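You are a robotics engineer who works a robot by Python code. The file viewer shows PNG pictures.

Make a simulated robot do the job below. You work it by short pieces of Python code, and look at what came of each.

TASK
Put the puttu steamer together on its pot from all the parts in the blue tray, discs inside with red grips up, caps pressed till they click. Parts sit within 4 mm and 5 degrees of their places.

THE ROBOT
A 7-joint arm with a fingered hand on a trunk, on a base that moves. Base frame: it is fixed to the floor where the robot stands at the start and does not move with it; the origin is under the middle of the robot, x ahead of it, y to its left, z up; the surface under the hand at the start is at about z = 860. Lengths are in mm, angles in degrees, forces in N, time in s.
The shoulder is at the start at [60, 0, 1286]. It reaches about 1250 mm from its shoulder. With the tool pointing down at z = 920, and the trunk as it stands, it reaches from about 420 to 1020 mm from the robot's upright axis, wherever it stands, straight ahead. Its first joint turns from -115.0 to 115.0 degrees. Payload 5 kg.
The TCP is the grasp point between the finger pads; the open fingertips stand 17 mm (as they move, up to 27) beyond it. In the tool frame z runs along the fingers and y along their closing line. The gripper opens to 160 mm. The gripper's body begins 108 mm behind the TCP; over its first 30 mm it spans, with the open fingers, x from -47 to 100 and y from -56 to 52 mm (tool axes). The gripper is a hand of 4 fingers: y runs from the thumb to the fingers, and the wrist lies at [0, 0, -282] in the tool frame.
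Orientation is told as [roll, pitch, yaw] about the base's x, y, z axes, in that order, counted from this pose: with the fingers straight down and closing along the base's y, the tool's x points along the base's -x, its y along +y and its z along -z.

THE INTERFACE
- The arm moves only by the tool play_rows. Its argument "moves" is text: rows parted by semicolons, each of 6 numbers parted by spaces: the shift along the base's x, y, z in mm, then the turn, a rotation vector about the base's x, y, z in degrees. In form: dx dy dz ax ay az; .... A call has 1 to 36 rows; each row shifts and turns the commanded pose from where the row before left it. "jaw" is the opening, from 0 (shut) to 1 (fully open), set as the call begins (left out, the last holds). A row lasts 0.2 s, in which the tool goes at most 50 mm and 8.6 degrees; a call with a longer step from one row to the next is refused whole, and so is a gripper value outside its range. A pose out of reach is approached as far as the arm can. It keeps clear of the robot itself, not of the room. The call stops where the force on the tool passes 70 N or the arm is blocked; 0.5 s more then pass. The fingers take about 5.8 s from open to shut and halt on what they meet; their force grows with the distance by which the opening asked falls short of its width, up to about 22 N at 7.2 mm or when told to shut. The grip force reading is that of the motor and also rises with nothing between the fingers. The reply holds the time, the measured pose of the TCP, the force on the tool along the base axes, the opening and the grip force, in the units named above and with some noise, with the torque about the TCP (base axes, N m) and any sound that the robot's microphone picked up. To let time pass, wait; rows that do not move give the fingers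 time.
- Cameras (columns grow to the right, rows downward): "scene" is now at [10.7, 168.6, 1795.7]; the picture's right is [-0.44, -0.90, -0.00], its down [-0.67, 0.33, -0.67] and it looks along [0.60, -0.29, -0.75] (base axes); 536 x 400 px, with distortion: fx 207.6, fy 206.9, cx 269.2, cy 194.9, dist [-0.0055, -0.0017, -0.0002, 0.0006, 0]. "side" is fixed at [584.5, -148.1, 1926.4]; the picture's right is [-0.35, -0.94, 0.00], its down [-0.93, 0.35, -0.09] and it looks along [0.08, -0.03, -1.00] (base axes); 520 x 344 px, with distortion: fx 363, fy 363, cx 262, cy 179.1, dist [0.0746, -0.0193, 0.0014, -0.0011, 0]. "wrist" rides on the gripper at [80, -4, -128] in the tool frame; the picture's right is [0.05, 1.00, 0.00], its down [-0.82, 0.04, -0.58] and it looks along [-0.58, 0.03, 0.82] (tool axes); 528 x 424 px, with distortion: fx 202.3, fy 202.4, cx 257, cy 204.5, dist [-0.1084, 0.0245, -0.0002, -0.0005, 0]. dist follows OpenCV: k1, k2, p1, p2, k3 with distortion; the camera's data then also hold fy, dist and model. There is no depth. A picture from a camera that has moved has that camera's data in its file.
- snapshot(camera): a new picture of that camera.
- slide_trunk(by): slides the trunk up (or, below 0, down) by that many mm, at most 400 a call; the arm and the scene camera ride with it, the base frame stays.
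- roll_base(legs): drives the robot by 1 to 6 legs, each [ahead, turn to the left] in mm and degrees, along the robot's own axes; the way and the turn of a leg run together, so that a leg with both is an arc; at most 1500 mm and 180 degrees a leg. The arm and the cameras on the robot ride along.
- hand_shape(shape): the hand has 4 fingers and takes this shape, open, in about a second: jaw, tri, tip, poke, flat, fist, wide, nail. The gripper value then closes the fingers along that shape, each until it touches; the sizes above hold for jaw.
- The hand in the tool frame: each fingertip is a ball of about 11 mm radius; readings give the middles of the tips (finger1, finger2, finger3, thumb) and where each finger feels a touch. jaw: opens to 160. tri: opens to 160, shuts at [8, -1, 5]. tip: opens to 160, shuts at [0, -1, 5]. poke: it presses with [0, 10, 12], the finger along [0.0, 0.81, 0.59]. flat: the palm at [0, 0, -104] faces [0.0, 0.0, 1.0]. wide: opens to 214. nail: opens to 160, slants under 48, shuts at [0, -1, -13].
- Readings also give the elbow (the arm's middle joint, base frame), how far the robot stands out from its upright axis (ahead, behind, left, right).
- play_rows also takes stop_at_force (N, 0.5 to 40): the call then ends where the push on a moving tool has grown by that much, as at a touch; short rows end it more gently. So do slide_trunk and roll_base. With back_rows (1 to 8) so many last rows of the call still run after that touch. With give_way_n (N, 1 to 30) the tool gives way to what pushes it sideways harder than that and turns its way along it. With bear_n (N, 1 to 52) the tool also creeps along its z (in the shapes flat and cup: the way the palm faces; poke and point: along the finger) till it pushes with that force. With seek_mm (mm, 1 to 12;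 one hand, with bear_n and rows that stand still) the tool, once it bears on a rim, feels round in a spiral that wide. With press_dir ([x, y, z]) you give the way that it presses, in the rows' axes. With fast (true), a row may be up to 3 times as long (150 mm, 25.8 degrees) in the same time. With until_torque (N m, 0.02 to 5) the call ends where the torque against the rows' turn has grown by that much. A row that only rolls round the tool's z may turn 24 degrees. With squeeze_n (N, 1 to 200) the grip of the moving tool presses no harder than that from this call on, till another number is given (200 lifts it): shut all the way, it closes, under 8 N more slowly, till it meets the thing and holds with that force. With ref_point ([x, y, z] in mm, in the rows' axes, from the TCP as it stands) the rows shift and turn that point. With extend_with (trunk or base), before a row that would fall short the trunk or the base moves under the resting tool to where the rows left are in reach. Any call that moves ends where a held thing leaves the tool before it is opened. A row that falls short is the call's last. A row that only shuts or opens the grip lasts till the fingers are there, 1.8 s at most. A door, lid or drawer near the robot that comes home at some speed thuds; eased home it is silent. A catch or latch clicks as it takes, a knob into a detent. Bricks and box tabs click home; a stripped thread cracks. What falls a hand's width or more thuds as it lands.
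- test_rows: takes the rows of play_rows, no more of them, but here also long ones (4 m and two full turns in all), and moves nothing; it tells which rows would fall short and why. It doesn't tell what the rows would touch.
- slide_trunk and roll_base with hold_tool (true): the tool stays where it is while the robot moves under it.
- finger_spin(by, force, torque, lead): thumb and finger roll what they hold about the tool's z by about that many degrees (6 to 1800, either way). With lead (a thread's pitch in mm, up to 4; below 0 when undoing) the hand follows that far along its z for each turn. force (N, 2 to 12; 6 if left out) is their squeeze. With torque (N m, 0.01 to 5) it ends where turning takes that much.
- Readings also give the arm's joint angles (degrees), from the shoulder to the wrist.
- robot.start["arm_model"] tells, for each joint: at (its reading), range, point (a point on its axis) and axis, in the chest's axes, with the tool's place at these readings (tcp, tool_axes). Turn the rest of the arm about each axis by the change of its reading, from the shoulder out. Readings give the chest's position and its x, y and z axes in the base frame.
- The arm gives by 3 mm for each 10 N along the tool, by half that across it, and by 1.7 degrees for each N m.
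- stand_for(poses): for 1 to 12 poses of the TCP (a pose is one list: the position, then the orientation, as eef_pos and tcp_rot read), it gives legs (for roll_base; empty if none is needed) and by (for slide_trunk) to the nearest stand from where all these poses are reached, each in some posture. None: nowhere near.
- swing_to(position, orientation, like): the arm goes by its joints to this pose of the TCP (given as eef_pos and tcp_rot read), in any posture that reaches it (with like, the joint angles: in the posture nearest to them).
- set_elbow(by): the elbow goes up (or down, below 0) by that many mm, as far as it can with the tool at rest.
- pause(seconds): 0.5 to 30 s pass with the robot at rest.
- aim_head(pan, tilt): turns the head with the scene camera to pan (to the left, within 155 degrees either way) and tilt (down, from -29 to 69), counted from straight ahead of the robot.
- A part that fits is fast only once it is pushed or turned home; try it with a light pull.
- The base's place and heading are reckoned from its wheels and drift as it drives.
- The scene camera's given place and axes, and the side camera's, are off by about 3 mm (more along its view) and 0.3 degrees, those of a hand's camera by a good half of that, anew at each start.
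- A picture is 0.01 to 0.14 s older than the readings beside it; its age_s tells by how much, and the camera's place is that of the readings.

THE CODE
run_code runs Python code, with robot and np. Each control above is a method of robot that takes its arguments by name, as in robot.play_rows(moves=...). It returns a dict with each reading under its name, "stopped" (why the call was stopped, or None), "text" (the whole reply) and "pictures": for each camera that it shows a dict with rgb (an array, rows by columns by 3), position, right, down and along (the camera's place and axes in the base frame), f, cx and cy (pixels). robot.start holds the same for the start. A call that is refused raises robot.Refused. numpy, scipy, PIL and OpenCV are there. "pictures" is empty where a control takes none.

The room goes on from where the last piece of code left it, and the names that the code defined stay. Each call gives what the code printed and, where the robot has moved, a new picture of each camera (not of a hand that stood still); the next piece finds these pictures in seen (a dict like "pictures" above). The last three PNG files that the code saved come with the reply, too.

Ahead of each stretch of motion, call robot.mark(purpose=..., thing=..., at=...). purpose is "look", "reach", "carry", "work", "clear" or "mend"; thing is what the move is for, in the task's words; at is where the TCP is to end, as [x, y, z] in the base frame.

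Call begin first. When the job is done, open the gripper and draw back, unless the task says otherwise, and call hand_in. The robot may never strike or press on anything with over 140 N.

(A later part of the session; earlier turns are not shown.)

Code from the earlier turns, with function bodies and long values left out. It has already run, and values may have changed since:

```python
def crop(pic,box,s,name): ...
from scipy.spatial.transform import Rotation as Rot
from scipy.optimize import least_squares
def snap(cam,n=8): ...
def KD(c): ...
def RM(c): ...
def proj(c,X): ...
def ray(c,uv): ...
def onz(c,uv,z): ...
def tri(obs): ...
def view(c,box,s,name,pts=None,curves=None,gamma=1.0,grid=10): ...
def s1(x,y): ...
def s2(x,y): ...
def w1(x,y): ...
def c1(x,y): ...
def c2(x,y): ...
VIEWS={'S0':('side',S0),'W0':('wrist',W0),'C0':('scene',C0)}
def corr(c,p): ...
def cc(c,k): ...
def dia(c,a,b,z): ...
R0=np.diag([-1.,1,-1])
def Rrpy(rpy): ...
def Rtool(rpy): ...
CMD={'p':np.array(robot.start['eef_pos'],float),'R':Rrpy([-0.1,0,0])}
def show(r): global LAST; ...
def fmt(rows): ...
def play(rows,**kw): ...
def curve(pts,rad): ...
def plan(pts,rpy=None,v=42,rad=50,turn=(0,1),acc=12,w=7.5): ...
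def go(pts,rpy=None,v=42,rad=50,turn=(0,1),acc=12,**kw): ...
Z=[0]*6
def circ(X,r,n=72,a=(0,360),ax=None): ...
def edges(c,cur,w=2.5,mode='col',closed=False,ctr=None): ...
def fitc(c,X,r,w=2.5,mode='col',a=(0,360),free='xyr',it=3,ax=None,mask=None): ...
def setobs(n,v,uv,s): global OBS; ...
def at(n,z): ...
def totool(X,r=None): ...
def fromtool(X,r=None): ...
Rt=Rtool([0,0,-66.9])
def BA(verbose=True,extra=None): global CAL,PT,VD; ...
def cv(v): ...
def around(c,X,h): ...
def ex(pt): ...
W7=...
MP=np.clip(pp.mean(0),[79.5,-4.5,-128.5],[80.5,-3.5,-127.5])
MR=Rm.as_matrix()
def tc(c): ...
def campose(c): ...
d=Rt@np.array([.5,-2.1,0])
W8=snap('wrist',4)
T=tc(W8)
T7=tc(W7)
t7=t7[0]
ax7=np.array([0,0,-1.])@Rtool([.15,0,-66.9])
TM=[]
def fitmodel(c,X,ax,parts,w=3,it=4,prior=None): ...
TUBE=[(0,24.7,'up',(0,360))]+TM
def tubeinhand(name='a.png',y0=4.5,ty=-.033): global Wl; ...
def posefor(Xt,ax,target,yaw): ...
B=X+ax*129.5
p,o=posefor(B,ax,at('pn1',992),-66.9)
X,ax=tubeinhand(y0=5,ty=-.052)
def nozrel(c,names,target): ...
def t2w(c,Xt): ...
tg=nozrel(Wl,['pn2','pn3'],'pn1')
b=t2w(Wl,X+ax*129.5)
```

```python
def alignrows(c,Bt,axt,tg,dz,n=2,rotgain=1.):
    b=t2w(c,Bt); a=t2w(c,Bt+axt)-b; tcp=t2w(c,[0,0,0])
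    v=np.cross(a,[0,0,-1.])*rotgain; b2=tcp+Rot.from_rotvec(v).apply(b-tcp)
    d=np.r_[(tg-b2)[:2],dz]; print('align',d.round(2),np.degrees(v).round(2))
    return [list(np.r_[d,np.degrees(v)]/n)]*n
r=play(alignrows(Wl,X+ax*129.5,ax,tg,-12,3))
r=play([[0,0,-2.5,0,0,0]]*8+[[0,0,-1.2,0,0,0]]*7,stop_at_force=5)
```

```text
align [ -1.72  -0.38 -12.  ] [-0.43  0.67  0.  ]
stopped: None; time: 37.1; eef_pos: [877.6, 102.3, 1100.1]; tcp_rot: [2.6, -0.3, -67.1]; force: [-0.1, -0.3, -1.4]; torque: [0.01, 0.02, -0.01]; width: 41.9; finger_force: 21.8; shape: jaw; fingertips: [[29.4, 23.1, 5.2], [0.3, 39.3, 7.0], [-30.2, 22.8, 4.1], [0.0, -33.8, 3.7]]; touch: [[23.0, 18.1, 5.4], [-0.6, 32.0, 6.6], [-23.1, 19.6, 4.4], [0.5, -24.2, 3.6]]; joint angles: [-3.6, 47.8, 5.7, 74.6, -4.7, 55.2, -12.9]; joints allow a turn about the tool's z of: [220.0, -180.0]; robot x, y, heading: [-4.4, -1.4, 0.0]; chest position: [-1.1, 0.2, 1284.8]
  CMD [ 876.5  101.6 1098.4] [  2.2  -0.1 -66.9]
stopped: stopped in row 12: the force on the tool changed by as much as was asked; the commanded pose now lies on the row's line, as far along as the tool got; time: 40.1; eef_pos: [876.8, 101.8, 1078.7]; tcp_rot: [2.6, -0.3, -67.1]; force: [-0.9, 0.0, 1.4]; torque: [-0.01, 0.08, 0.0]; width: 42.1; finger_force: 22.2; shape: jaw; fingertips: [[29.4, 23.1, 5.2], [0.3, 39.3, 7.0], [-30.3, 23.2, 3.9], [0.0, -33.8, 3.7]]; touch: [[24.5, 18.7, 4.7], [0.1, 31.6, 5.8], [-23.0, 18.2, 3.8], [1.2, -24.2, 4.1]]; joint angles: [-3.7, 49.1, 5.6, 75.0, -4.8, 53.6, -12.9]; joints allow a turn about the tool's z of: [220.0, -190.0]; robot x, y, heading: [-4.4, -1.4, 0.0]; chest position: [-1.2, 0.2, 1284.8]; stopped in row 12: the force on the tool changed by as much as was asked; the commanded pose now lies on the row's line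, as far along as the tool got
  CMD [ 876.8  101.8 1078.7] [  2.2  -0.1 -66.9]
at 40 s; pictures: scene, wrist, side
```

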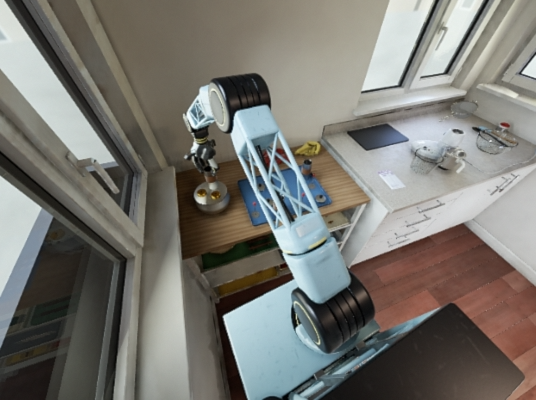

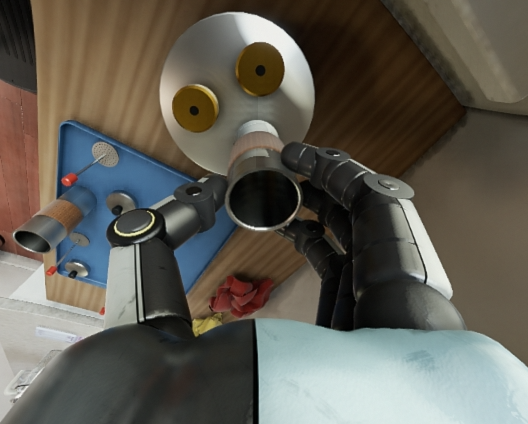

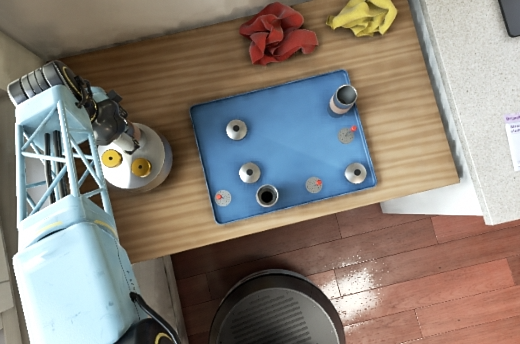

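```python
robot.mark(purpose='clear',thing='first steamer tube',at=[878,102,1130])
r=play([Z],jaw=0.52)
if r['width']>78:
    g=PT['tubeB']-1.5*Rt[:,1]
    robot.mark(purpose='reach',thing='second steamer tube',at=[g[0],g[1],983])
    r=go([[CMD['p'][0]+1,CMD['p'][1],1150],[g[0],g[1],1110],[g[0],g[1],1022]],-66.9,v=42,rad=[36,70],acc=10)
    W9=snap('wrist',6);W=cc(W9,'wrist');f=fitc(W,PT['tubeB'],24.7,mode='up',w=4);print(f,campose(W9))
    S9=snap('side',6);S=cc(S9,'side');print(fitc(S,at('pn1',1089),26,w=2,mode='dn'))
    view(S,around(S,at('pot',1030),55),9,'b.png',curves=[circ(at('pn1',1089),27.3),circ(at('pn1',958.5),27.3)],pts=[PT['pn2'],PT['pn3']])
```

```text
stopped: None; time: 42.0; eef_pos: [877.1, 101.7, 1078.4]; tcp_rot: [2.6, -0.3, -67.1]; force: [-0.5, -0.7, -0.4]; mean force: [-0.26, -0.08, 0.38]; torque: [0.01, -0.03, -0.02]; width: 83.8; finger_force: 0.1; shape: jaw; fingertips: [[29.6, 52.0, 5.6], [-0.3, 55.0, 5.7], [-30.1, 51.9, 6.4], [-0.4, -55.2, 4.4]]; joint angles: [-3.6, 49.1, 5.6, 75.1, -4.8, 53.5, -12.9]; joints allow a turn about the tool's z of: [220.0, -190.0]; robot x, y, heading: [-4.4, -1.4, 0.0]; chest position: [-1.0, 0.2, 1284.8]
  CMD [ 876.8  101.8 1078.7] [  2.2  -0.1 -66.9]
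stopped: None; time: 45.6; eef_pos: [615.3, -172.7, 1020.9]; tcp_rot: [0.2, -0.1, -67.0]; force: [1.0, 0.5, 0.7]; torque: [0.02, -0.01, 0.0]; width: 82.8; finger_force: 0.0; shape: jaw; fingertips: [[29.6, 52.0, 5.6], [0.2, 51.7, 5.9], [-30.1, 51.9, 6.4], [-0.4, -55.2, 4.4]]; joint angles: [20.5, 33.4, 3.9, 116.5, -4.1, 30.0, -36.8]; joints allow a turn about the tool's z of: [270.0, -190.0]; robot x, y, heading: [-4.4, -1.4, 0.0]; chest position: [-1.1, 0.0, 1284.8]
  CMD [ 614.8 -171.9 1022. ] [  0.    0.  -66.9]
(array([ 616.98, -171.26,  994.02]), 24.78, 0.17, 120) (array([ 616.4, -171.8, 1022.4]), array([  0.26,  -0.19, -66.91]))
(array([ 882.7 ,  104.18, 1089.  ]), 28.88, 0.23, 112)
at 46 s; pictures: scene, wrist, side, b.png
```

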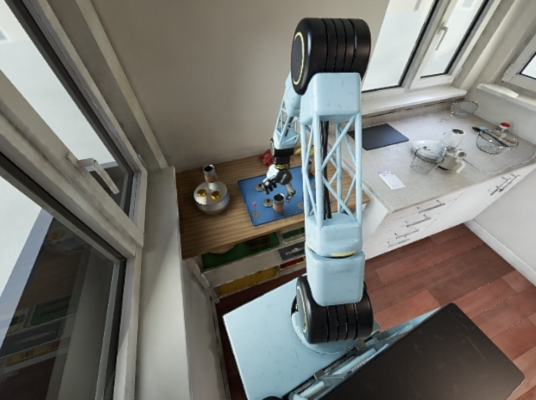

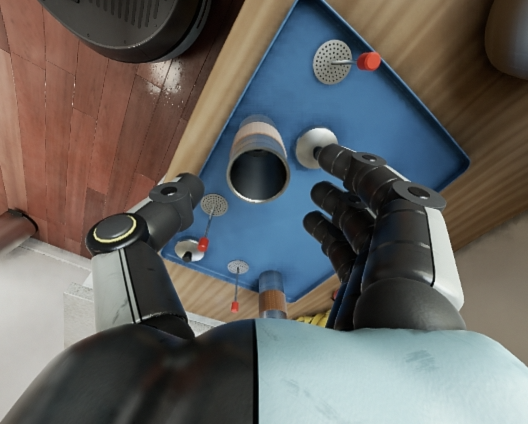

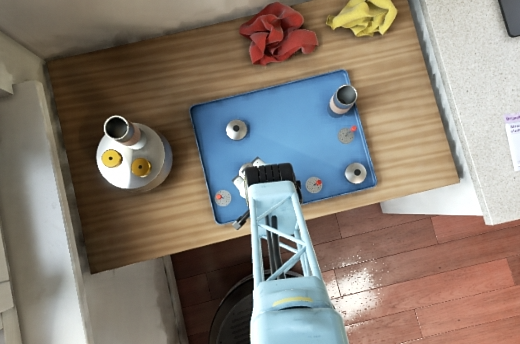

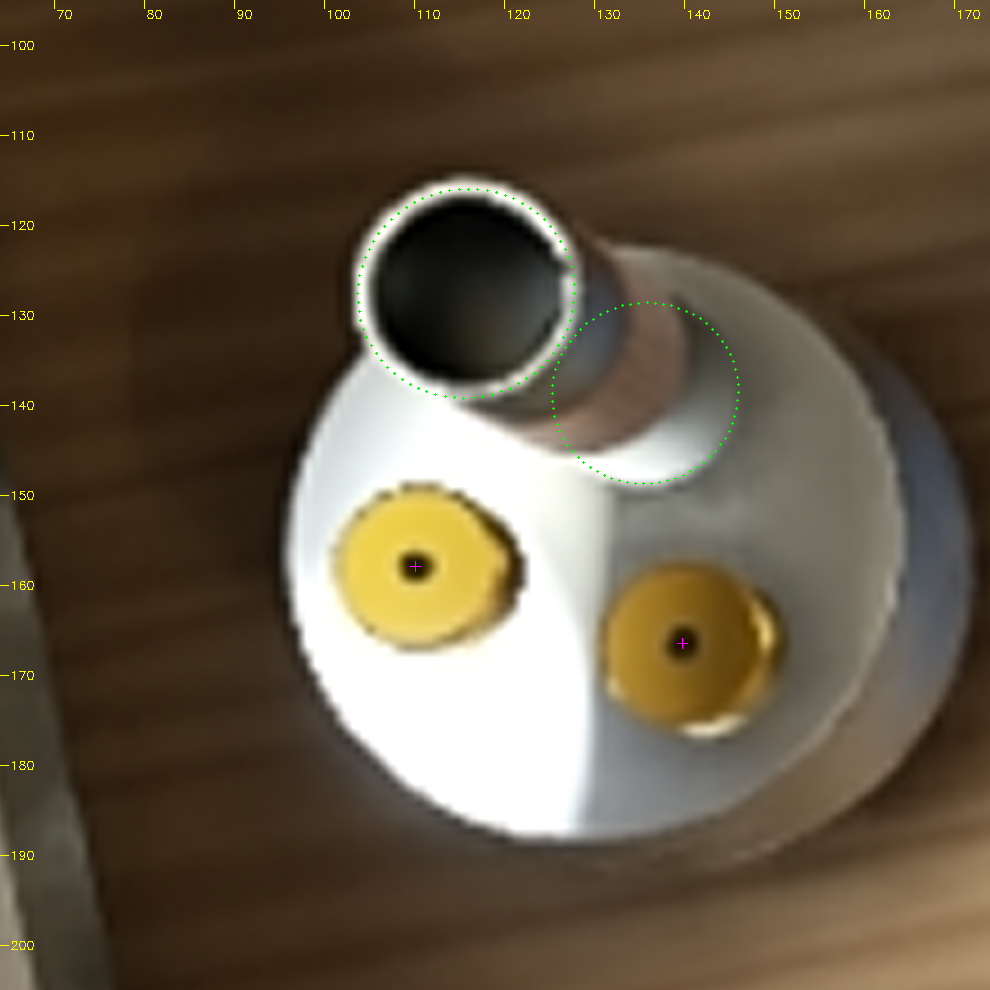

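```python
def reachfix(c,X,want,z,yaw):
    # shift that brings the seen point X to the tool place `want` (x,y)
    R=Rtool([0,0,yaw]); d=(np.array(X)-R@np.r_[want,0])-campose(c)[0]
    return np.r_[CMD['p'][:2]+d[:2],z]
g=reachfix(W9,f[0],[.6,4.0],983,-66.9);print(g)
r=go([g+[0,0,25],g],v=16,acc=7,rad=10)
Wl=snap('wrist',4);T=tc(Wl);f=fitc(T,[.6,4,-10.6],24.7,mode='up',w=4,free='xyz');print(f)
if abs(f[0][0])<3 and abs(f[0][1]-4)<2.5 and f[3]>100:
    r=play([Z],jaw=0.14)
    robot.mark(purpose='carry',thing='second steamer tube onto its nozzle',at=[847,176,1078])
    r=go([CMD['p']+[0,0,50]],v=20,acc=6)
    X,ax=tubeinhand(y0=4.5,ty=0)
```

```text
[ 611.89562244 -173.50998982  983.        ]
stopped: None; time: 46.9; eef_pos: [611.6, -173.8, 981.2]; tcp_rot: [0.2, -0.1, -67.0]; force: [0.5, 0.0, 0.8]; torque: [-0.01, 0.02, -0.03]; width: 82.8; finger_force: 0.1; shape: jaw; fingertips: [[29.6, 52.0, 5.6], [0.2, 51.7, 5.9], [-30.1, 51.9, 6.4], [-0.4, -55.2, 4.4]]; joint angles: [20.4, 37.2, 3.5, 116.7, -4.6, 26.0, -36.7]; joints allow a turn about the tool's z of: [270.0, -190.0]; robot x, y, heading: [-4.4, -1.4, 0.0]; chest position: [-0.9, 0.1, 1284.8]
  CMD [ 611.9 -173.5  983. ] [  0.    0.  -66.9]
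(array([  1.39,   4.39, -11.1 ]), 24.7, 0.1, 120)
stopped: None; time: 48.7; eef_pos: [611.8, -173.9, 981.3]; tcp_rot: [0.4, -0.1, -67.0]; force: [-0.1, -0.6, -0.1]; mean force: [0.13, 0.1, -0.06]; torque: [0.03, -0.06, 0.01]; width: 43.4; finger_force: 22.4; shape: jaw; fingertips: [[30.1, 26.3, 5.1], [0.0, 40.3, 6.6], [-30.1, 22.7, 3.9], [0.4, -32.2, 2.8]]; touch: [[24.1, 21.0, 5.1], [0.1, 31.9, 5.8], [-21.6, 19.2, 4.7], [0.2, -22.5, 3.2]]; joint angles: [20.4, 37.2, 3.5, 116.7, -4.5, 25.9, -36.7]; joints allow a turn about the tool's z of: [270.0, -190.0]; robot x, y, heading: [-4.4, -1.4, 0.0]; chest position: [-1.0, 0.0, 1284.8]
  CMD [ 611.9 -173.5  983. ] [  0.    0.  -66.9]
stopped: None; time: 50.3; eef_pos: [612.0, -174.7, 1031.2]; tcp_rot: [0.3, -0.1, -66.9]; force: [0.8, -0.4, -1.0]; torque: [0.03, 0.03, -0.01]; width: 42.8; finger_force: 22.3; shape: jaw; fingertips: [[30.1, 26.3, 5.1], [0.0, 40.3, 6.6], [-30.1, 22.7, 3.9], [0.4, -32.2, 2.8]]; touch: [[24.6, 20.7, 5.5], [0.0, 32.0, 6.1], [-21.9, 19.4, 4.9], [0.1, -22.6, 3.6]]; joint angles: [21.0, 32.2, 4.1, 116.7, -4.1, 30.9, -37.1]; joints allow a turn about the tool's z of: [270.0, -190.0]; robot x, y, heading: [-4.4, -1.4, 0.0]; chest position: [-1.2, 0.1, 1284.8]
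  CMD [ 611.9 -173.5 1033. ] [  0.    0.  -66.9]
fit [  0.92   5.89 -12.61] tilt [ 0.62 -1.94] res 0.14 [120, 30, 38, 40]
bottom [  2.32   1.5  116.81]
at 50 s; pictures: scene, wrist, side, a.png
```

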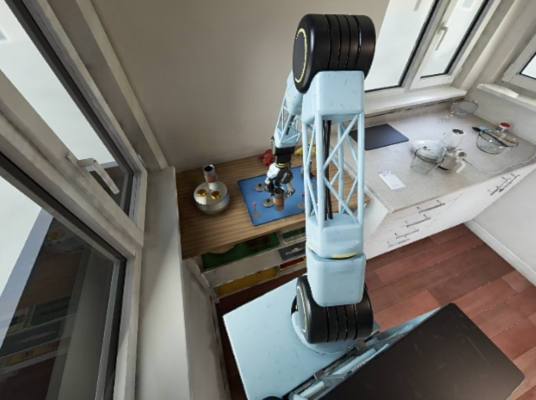

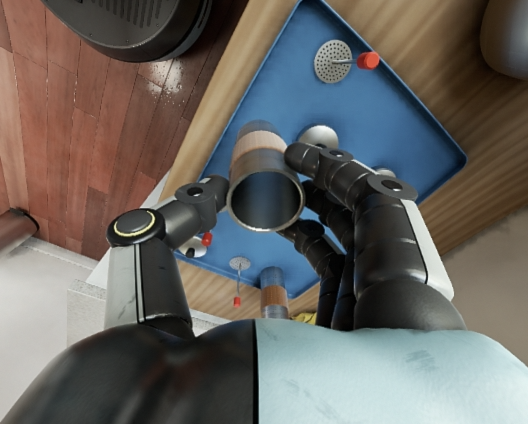

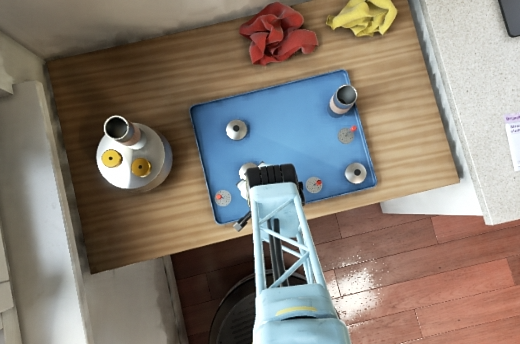

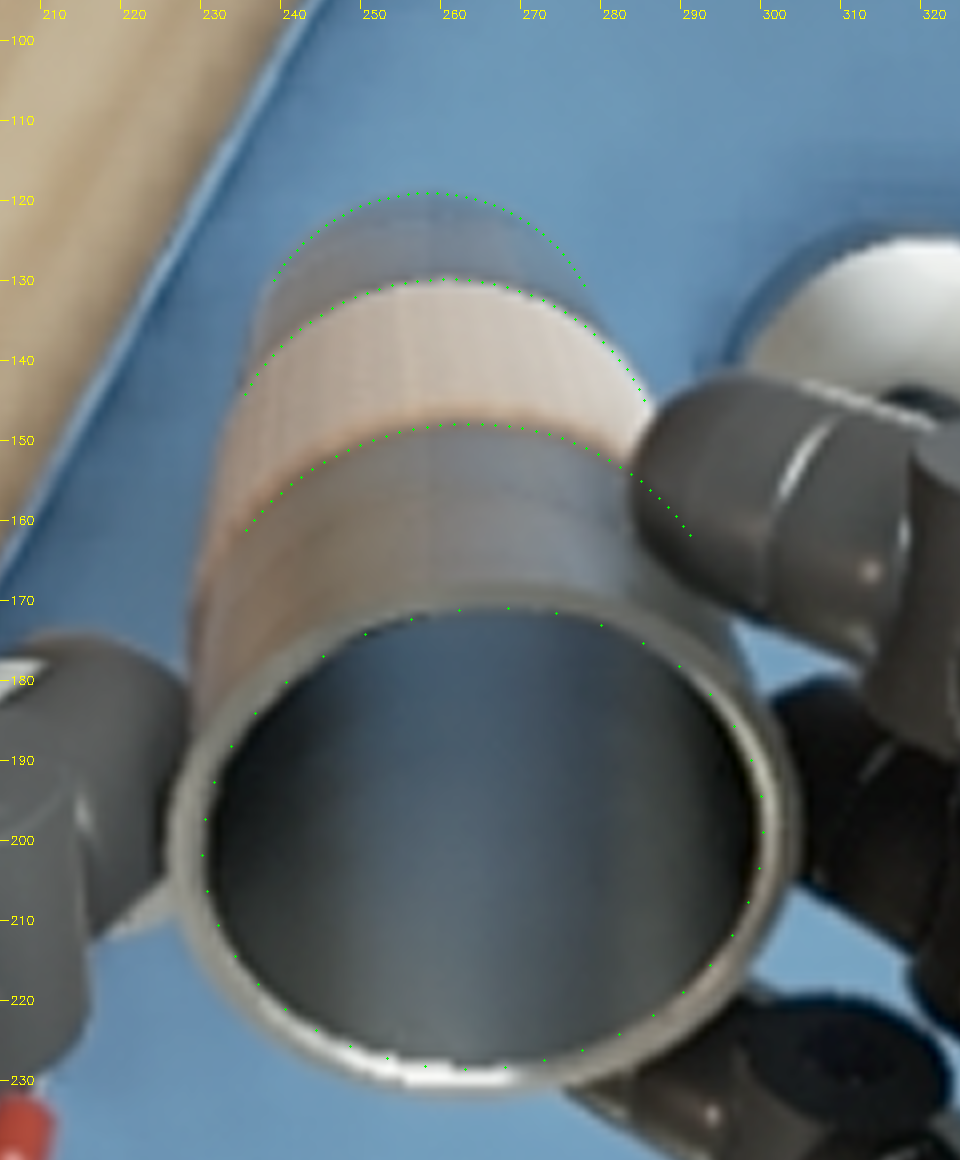

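```python
p,o=posefor(X+ax*129.5,ax,at('pn2',992),-66.9); print(p,o); p=p-[1,0.3,0]
r=go([[CMD['p'][0],CMD['p'][1],1128],[p[0]-68,p[1]-36,1128],[p[0],p[1],1122],p],o,v=34,rad=[55,60,20],acc=8)
X,ax=tubeinhand(y0=5.5,ty=-.03)
tg=nozrel(Wl,['pn3'],'pn2'); b=t2w(Wl,X+ax*129.5); print(tg,b,t2w(Wl,X),campose(Wl))
W=cc(Wl,'wrist');LC=(PT['pn1']+PT['pn2']+PT['pn3'])/3-[0,0,18.7];print(fitc(W,LC,88.5,a=(60,250),w=2),LC)
```

```text
[ 845.99685695  174.37935558 1108.70662721] [  1.94222142  -0.61918377 -66.9104957 ]
stopped: None; time: 54.4; eef_pos: [845.9, 171.7, 1107.2]; tcp_rot: [2.0, -0.7, -66.9]; force: [0.0, 0.2, -1.4]; torque: [0.05, -0.02, -0.07]; width: 43.3; finger_force: 22.1; shape: jaw; fingertips: [[30.1, 26.3, 5.1], [0.0, 40.3, 6.6], [-30.2, 23.1, 4.2], [0.4, -32.2, 2.8]]; touch: [[24.6, 20.3, 5.2], [0.0, 31.9, 6.0], [-21.7, 18.9, 3.8], [0.0, -22.8, 2.9]]; joint angles: [-8.6, 45.3, 6.3, 78.3, -5.9, 54.4, -6.6]; joints allow a turn about the tool's z of: [210.0, -190.0]; robot x, y, heading: [-4.4, -1.4, 0.0]; chest position: [-1.0, 0.3, 1284.8]
  CMD [ 845.   174.1 1108.7] [  1.9  -0.6 -66.9]
fit [  1.09   5.51 -12.56] tilt [-0.11 -1.56] res 0.18 [120, 28, 30, 37]
bottom [  0.84   1.98 116.9 ]
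pn3 (array([800.45, 111.24, 976.4 ]), 4.85, 0.13, 120) [-2.56 -2.3   0.  ]
[848.04616185 175.19735399 976.80695756] [850.39159625 174.49783548 992.19965806] [ 848.69083714  175.70368542 1121.68287452] (array([ 844.5,  172.6, 1109. ]), array([  2.04,  -0.67, -67.09]))
(array([843.48, 129.53, 958.  ]), 89.49, 0.13, 58) [845.24077696 131.7840073  957.99783769]
at 54 s; pictures: scene, wrist, side, a.png
```

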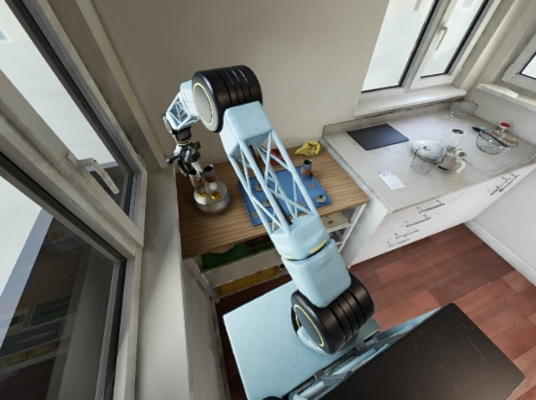

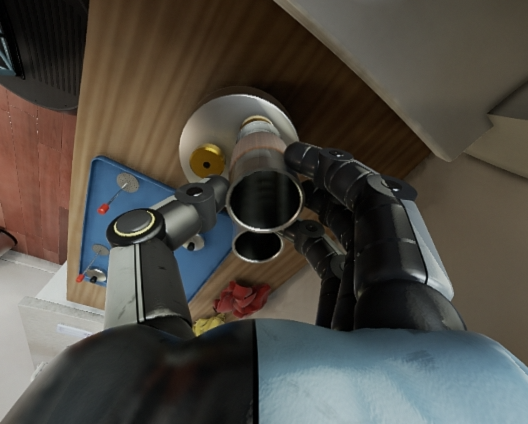

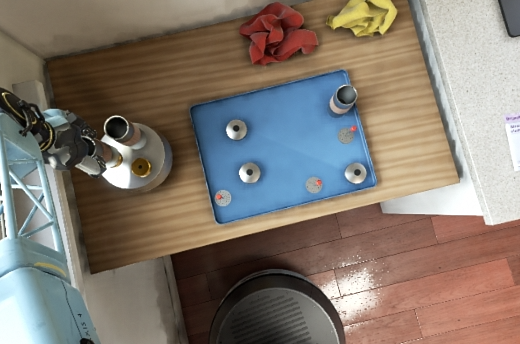

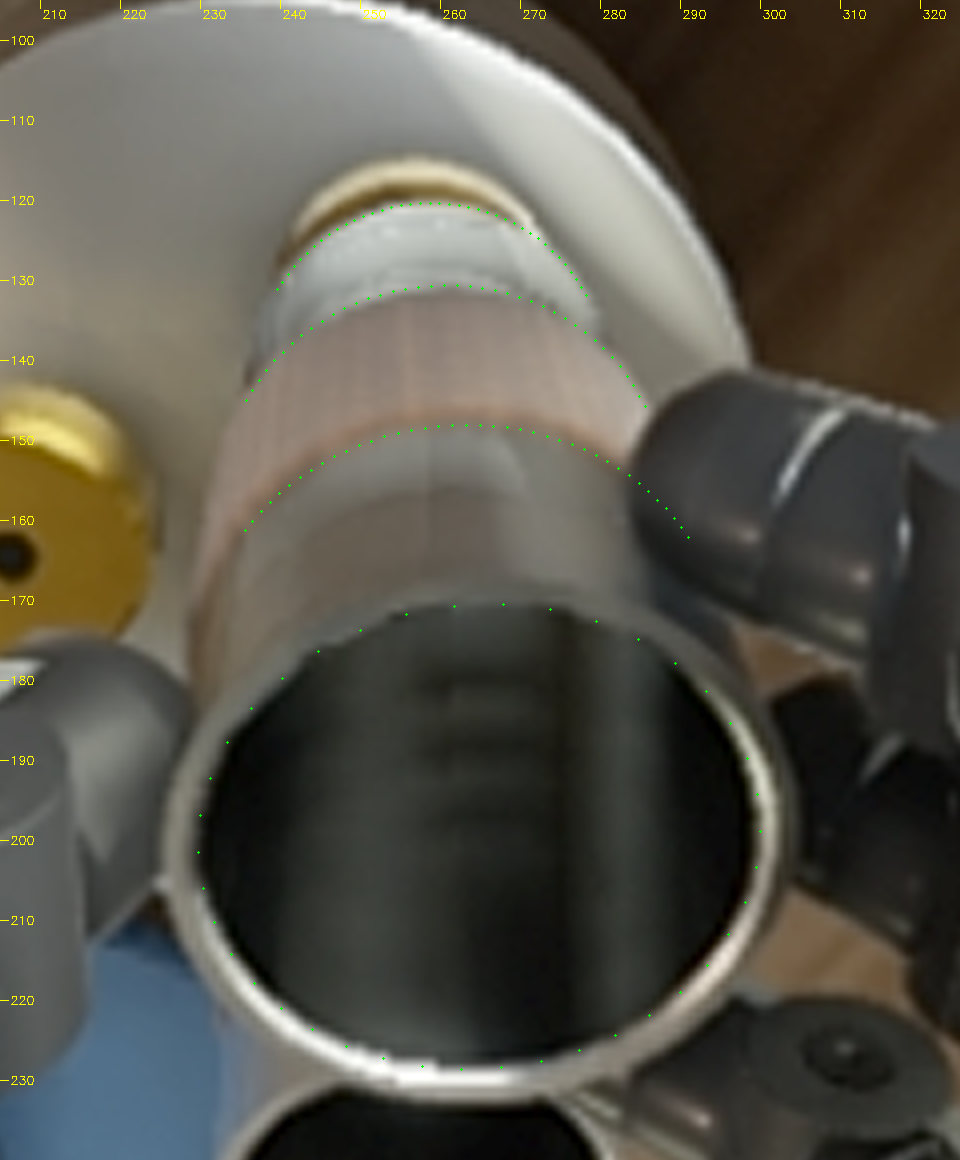

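```python
tg=np.array([848.4,175.5,976.8])
r=play(alignrows(Wl,X+ax*129.5,ax,tg,-10.5,3)+[[0,0,-2.5,0,0,0]]*7+[[0,0,-1.2,0,0,0]]*9,stop_at_force=5)
```

```text
align [ -0.46  -0.09 -10.5 ] [0.53 0.75 0.  ]
stopped: stopped in row 16: the force on the tool changed by as much as was asked; the commanded pose now lies on the row's line, as far along as the tool got; time: 58.2; eef_pos: [844.9, 174.5, 1076.5]; tcp_rot: [1.4, 0.0, -67.1]; force: [0.0, -0.2, -0.3]; torque: [-0.01, 0.08, -0.02]; width: 42.3; finger_force: 21.7; shape: jaw; fingertips: [[30.1, 26.3, 5.1], [0.4, 40.4, 6.3], [-30.5, 21.8, 4.2], [-0.1, -33.7, 4.2]]; touch: [[23.7, 19.8, 4.8], [-0.2, 33.0, 5.8], [-22.1, 18.7, 3.4], [0.0, -22.9, 5.0]]; joint angles: [-8.4, 47.6, 6.5, 78.3, -5.7, 53.0, -6.9]; joints allow a turn about the tool's z of: [210.0, -190.0]; robot x, y, heading: [-4.4, -1.4, 0.0]; chest position: [-1.1, 0.3, 1284.7]; stopped in row 16: the force on the tool changed by as much as was asked; the commanded pose now lies on the row's line, as far along as the tool got
  CMD [ 844.9  174.5 1076.5] [  1.5   0.2 -66.9]
at 58 s; pictures: scene, wrist, side
```

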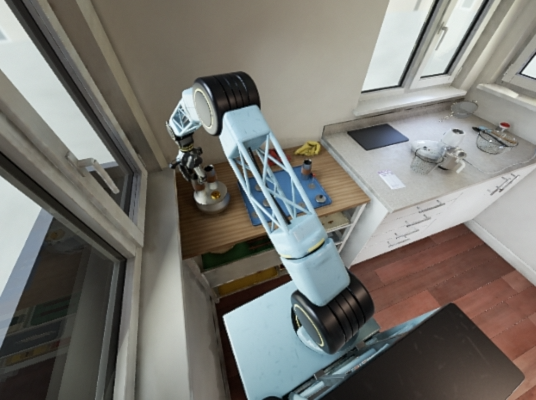

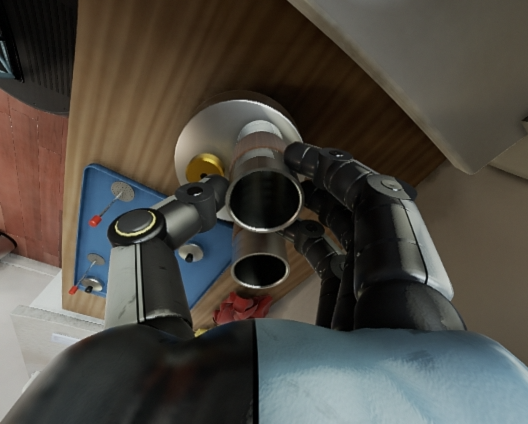

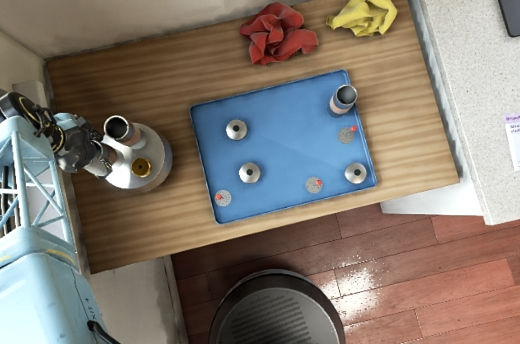

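```python
robot.mark(purpose='clear',thing='second steamer tube',at=[846,175,1130])
r=play([Z],jaw=0.52)
if r['width']>78:
    Rt=Rtool([0,0,-12]); g=PT['tubeA']-4.5*Rt[:,1]-.6*Rt[:,0]
    robot.mark(purpose='reach',thing='third steamer tube',at=[g[0],g[1],983])
    r=go([[CMD['p'][0]+1,CMD['p'][1],1155],[g[0],g[1],1110],[g[0],g[1],1022]],-12,v=46,rad=[36,80],acc=11,turn=(.1,.9))
    W9=snap('wrist',6);W=cc(W9,'wrist');f=fitc(W,PT['tubeA'],24.7,mode='up',w=4);print(f,campose(W9))
    S9=snap('side',6);S=cc(S9,'side')
    for n in ('pn1','pn2'): print(fitc(S,at(n,1089),24,w=2,mode='up'),PT[n])
    print(fitc(S,PT['pn3'],4.7,mode='up',w=1.5),PT['pn3'])
    view(S,around(S,at('pot',1030),55),9,'b.png',curves=[circ(at(n,z),27.3) for n in('pn1','pn2') for z in (958.5,1089)],pts=[PT['pn3']])
```

```text
stopped: None; time: 60.1; eef_pos: [844.9, 174.6, 1076.3]; tcp_rot: [1.4, 0.0, -67.1]; force: [0.2, -1.2, -0.2]; mean force: [-0.09, 0.09, 0.25]; torque: [0.01, 0.0, -0.01]; width: 83.1; finger_force: 0.0; shape: jaw; fingertips: [[29.8, 52.0, 6.6], [0.2, 54.6, 6.0], [-30.4, 52.1, 5.9], [0.2, -55.1, 3.6]]; joint angles: [-8.4, 47.6, 6.5, 78.3, -5.7, 52.9, -6.9]; joints allow a turn about the tool's z of: [210.0, -190.0]; robot x, y, heading: [-4.4, -1.4, 0.0]; chest position: [-1.0, 0.3, 1284.8]
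  CMD [ 844.9  174.5 1076.5] [  1.5   0.2 -66.9]
stopped: None; time: 64.7; eef_pos: [790.6, -463.2, 1022.9]; tcp_rot: [0.5, 0.2, -12.2]; force: [-0.3, 0.7, 0.0]; torque: [-0.01, -0.02, 0.03]; width: 82.2; finger_force: 0.0; shape: jaw; fingertips: [[29.8, 52.0, 6.6], [-0.3, 53.4, 6.5], [-30.4, 52.1, 5.9], [0.2, -55.1, 3.6]]; joint angles: [40.5, 60.0, 16.1, 62.3, -15.7, 60.0, -102.0]; joints allow a turn about the tool's z of: [310.0, -80.0]; robot x, y, heading: [-4.4, -1.4, 0.0]; chest position: [-1.0, -0.1, 1284.8]
  CMD [ 789.8 -462.2 1022. ] [  0.   0. -12.]
(array([ 790.05, -456.41,  994.16]), 24.61, 0.15, 110) (array([ 790.2, -463.9, 1022.4]), array([  0.44,   0.22, -12.12]))
(array([ 882.5 ,  104.08, 1089.  ]), 24.43, 0.22, 120) [882.1101758  104.31884297 976.88955044]
(array([ 851.07,  177.32, 1089.  ]), 24.4, 0.22, 120) [850.60415846 177.49526647 976.8054601 ]
(array([803.08, 113.39, 976.4 ]), 4.49, 0.26, 120) [803.00799661 113.53791248 976.39850254]
at 65 s; pictures: scene, wrist, side, b.png
```

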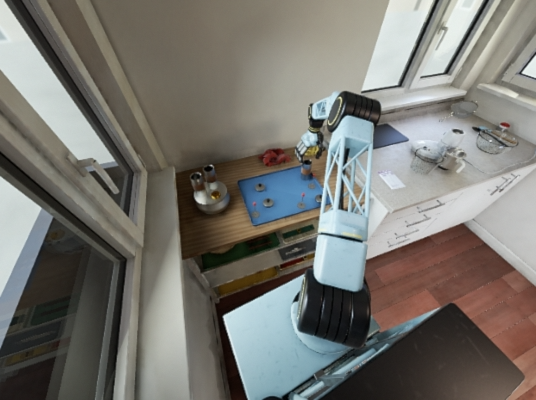

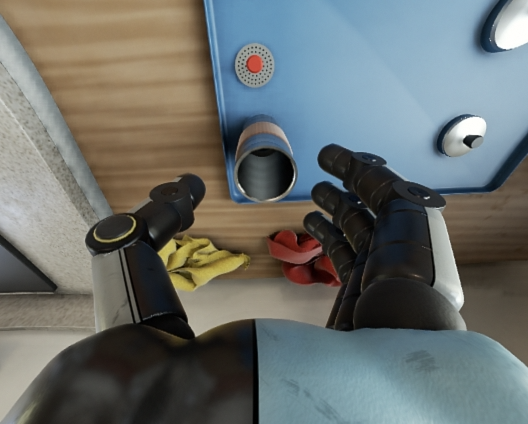

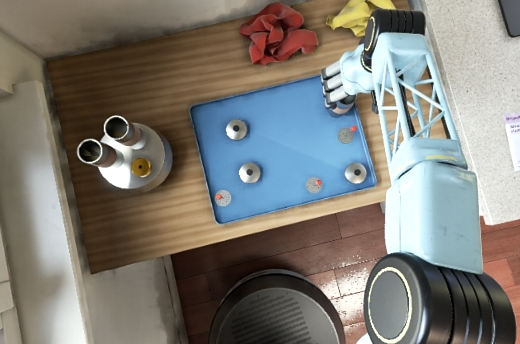

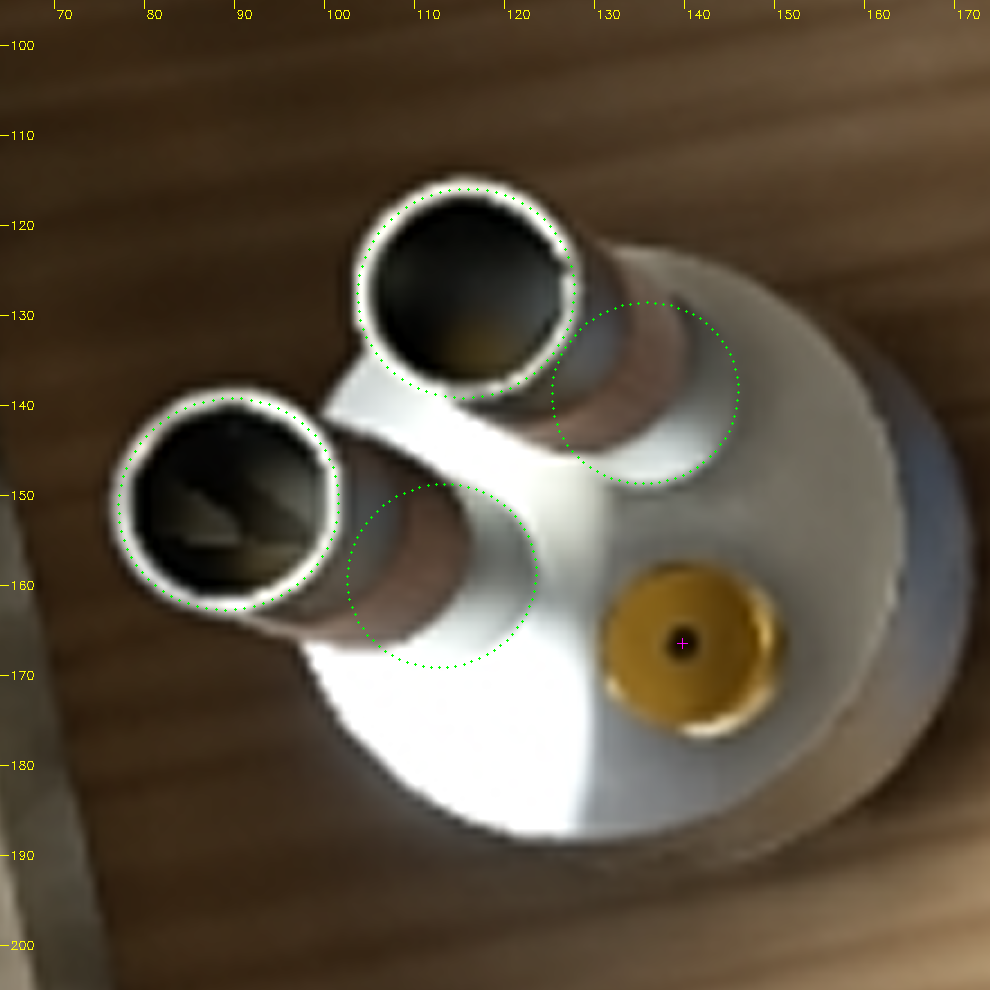

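```python
VIEWS['W9']=('wrist',W9); setobs('tubeA','W9',proj(W,f[0])[0],.2)
fd=fitc(W,PT['discA'],23.7,mode=[-1,0,.6]);print(fd); setobs('discA','W9',proj(W,fd[0])[0],.15)
g=reachfix(W9,f[0],[.6,5.0],983.5,-12);print(g)
r=go([g+[0,0,25],g],v=16,acc=7,rad=10)
Wl=snap('wrist',4);T=tc(Wl);f=fitc(T,[.6,5,-10.6],24.7,mode='up',w=4,free='xyz');print(f)
if abs(f[0][0])<3 and abs(f[0][1]-4.5)<2.5 and f[3]>90:
    r=play([Z],jaw=0.14)
    robot.mark(purpose='carry',thing='third steamer tube onto its nozzle',at=[806,110,1078])
    r=go([CMD['p']+[0,0,50]],v=20,acc=6)
    X,ax=tubeinhand(y0=5,ty=-.01)
```

```text
(array([ 706.27, -452.31,  867.68]), 23.65, 0.11, 120)
[ 789.21700261 -459.6872473   983.5       ]
stopped: None; time: 66.0; eef_pos: [788.9, -461.4, 983.6]; tcp_rot: [0.4, 0.1, -12.2]; force: [-0.8, 0.1, -0.7]; torque: [0.0, 0.0, -0.03]; width: 82.2; finger_force: 0.2; shape: jaw; fingertips: [[29.8, 52.0, 6.6], [-0.3, 53.4, 6.5], [-30.4, 52.1, 5.9], [0.2, -55.1, 3.6]]; joint angles: [40.2, 62.2, 15.7, 63.0, -16.1, 57.1, -101.6]; joints allow a turn about the tool's z of: [310.0, -80.0]; robot x, y, heading: [-4.4, -1.4, 0.0]; chest position: [-1.0, -0.1, 1284.8]
  CMD [ 789.2 -459.7  983.5] [  0.   0. -12.]
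(array([  1.  ,   4.66, -10.42]), 24.7, 0.19, 118)
stopped: None; time: 67.8; eef_pos: [788.8, -461.4, 983.7]; tcp_rot: [0.4, 0.1, -12.2]; force: [-1.0, -0.5, 0.0]; mean force: [-0.07, -0.06, 0.07]; torque: [-0.02, 0.03, 0.02]; width: 42.4; finger_force: 21.8; shape: jaw; fingertips: [[30.4, 24.6, 6.0], [0.1, 40.0, 7.4], [-29.8, 24.4, 5.4], [0.0, -32.8, 3.1]]; touch: [[23.0, 21.3, 5.2], [1.2, 33.2, 7.2], [-23.1, 19.0, 5.7], [-1.2, -22.1, 5.0]]; joint angles: [40.3, 62.2, 15.7, 63.0, -16.1, 57.0, -101.6]; joints allow a turn about the tool's z of: [310.0, -80.0]; robot x, y, heading: [-4.4, -1.4, 0.0]; chest position: [-1.0, -0.1, 1284.8]
  CMD [ 789.2 -459.7  983.5] [  0.   0. -12.]
stopped: None; time: 69.3; eef_pos: [789.0, -461.4, 1031.9]; tcp_rot: [0.4, 0.1, -12.2]; force: [-0.3, 1.2, -1.8]; torque: [0.0, -0.02, -0.02]; width: 42.2; finger_force: 22.4; shape: jaw; fingertips: [[30.4, 24.6, 6.0], [-0.2, 40.1, 7.3], [-29.8, 24.4, 5.4], [0.0, -32.8, 3.1]]; touch: [[22.4, 20.7, 5.7], [1.0, 32.2, 7.2], [-23.9, 18.6, 5.4], [-1.1, -21.9, 4.7]]; joint angles: [40.5, 58.9, 16.2, 63.0, -15.5, 60.3, -101.9]; joints allow a turn about the tool's z of: [310.0, -80.0]; robot x, y, heading: [-4.4, -1.4, 0.0]; chest position: [-0.8, -0.3, 1284.8]
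  CMD [ 789.2 -459.7 1033.5] [  0.   0. -12.]
fit [  0.61   5.9  -11.28] tilt [-0.65 -1.52] res 0.19 [116, 26, 41, 40]
bottom [ -0.86   2.45 118.16]
at 69 s; pictures: scene, wrist, side, a.png
```

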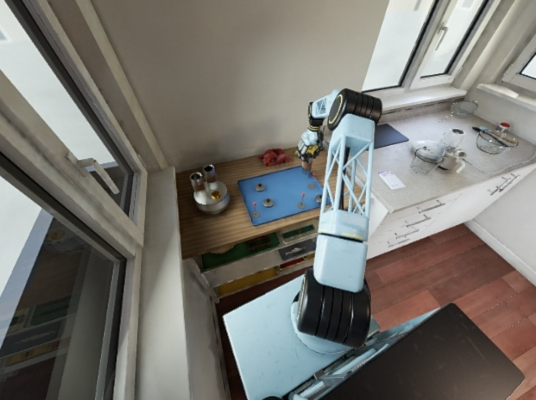

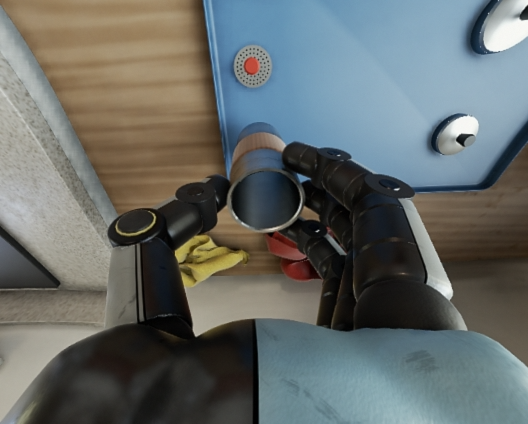

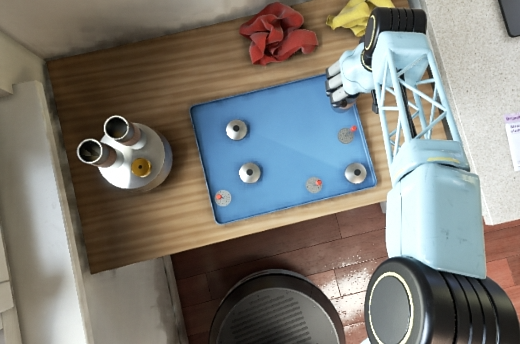

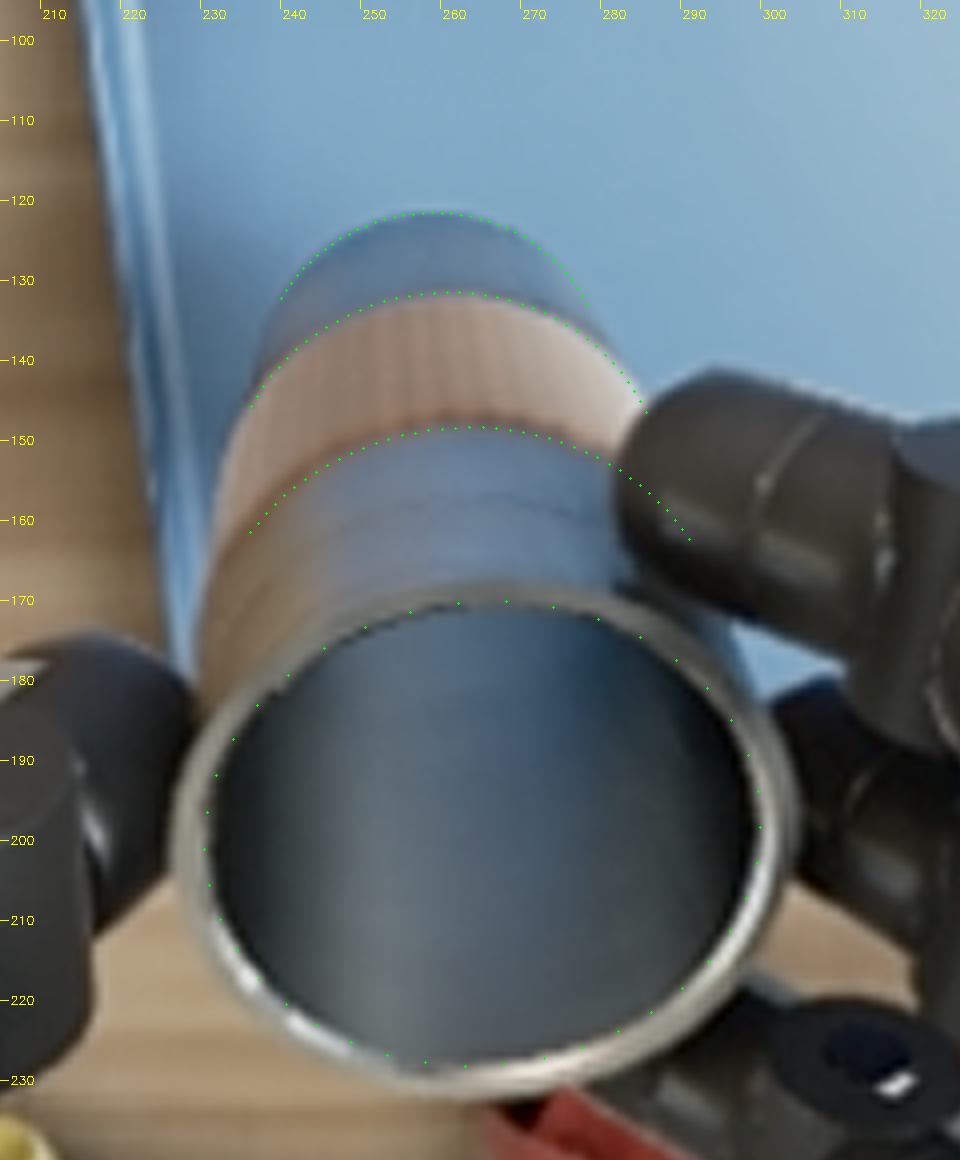

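```python
p,o=posefor(X+ax*129.5,ax,at('pn3',992),40); print(p,o)
rows=plan([[CMD['p'][0],CMD['p'][1],1100],[p[0]-35,p[1]-110,1130],[p[0],p[1],1124],p],o,v=38,rad=[55,90,20],acc=8,turn=(.08,.85))
print(robot.test_rows(moves=fmt(rows))['text'])
r=play(rows)
X,ax=tubeinhand(y0=5.5,ty=-.025)
b=t2w(Wl,X+ax*129.5); print(b,t2w(Wl,X),campose(Wl))
W=cc(Wl,'wrist');fl=fitc(W,LC,89,a=(125,300),w=3);print(fl,LC)
for n in('pn1','pn2'): print(fitc(W,at(n,1089),24.7,w=3,mode='up'),PT[n])
view(W,(165,70,345,290),6,'b.png',curves=[circ(LC,89,120),circ(at('pn3',958.5),23.7),circ(at('pn3',976.6),21)]+[circ(at(n,1089),24.7) for n in('pn1','pn2')],gamma=.7)
```

```text
[ 806.9732636   109.562127   1110.05832403] [ 1.52343514  0.64885315 40.00862677]
every row is in reach
fingertips at the last pose, as now bent (base frame): [[768.0, 107.0, 1106.0], [781.0, 138.0, 1105.0], [814.0, 146.0, 1106.0], [827.0, 83.0, 1106.0]]
stopped: None; time: 74.0; eef_pos: [806.9, 108.5, 1110.7]; tcp_rot: [1.9, 0.5, 39.9]; force: [0.2, -0.3, -0.6]; torque: [0.03, 0.0, 0.03]; width: 42.4; finger_force: 22.3; shape: jaw; fingertips: [[30.4, 24.6, 6.0], [-0.2, 40.1, 7.3], [-29.8, 24.4, 5.4], [0.0, -32.8, 3.1]]; touch: [[22.6, 20.5, 4.6], [0.7, 32.8, 7.3], [-24.4, 18.2, 5.2], [-1.0, -22.8, 4.5]]; joint angles: [11.6, 45.4, 30.4, 84.6, -23.3, 57.9, -105.8]; joints allow a turn about the tool's z of: [330.0, -90.0]; robot x, y, heading: [-4.4, -1.4, 0.0]; chest position: [-0.8, 0.2, 1284.8]
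  CMD [ 807.   109.6 1110.1] [ 1.5  0.6 40. ]
fit [  1.3    6.11 -13.62] tilt [-0.77 -1.62] res 0.26 [114, 26, 39, 36]
bottom [ -0.45   2.44 115.81]
[803.57619304 112.85227456 994.54607128] [ 803.33095136  111.86582033 1124.04208189] (array([ 807.9,  108.3, 1110.2]), array([ 1.89,  0.41, 39.92]))
(array([843.78, 132.79, 958.  ]), 88.54, 0.14, 51) [845.24077696 131.7840073  957.99783769]
(array([ 880.85,  105.14, 1089.  ]), 25.45, 0.15, 71) [882.1101758  104.31884297 976.88955044]
(array([ 849.35,  178.58, 1089.  ]), 24.83, 0.28, 91) [850.60415846 177.49526647 976.8054601 ]
at 74 s; pictures: scene, wrist, side, a.png, b.png
```

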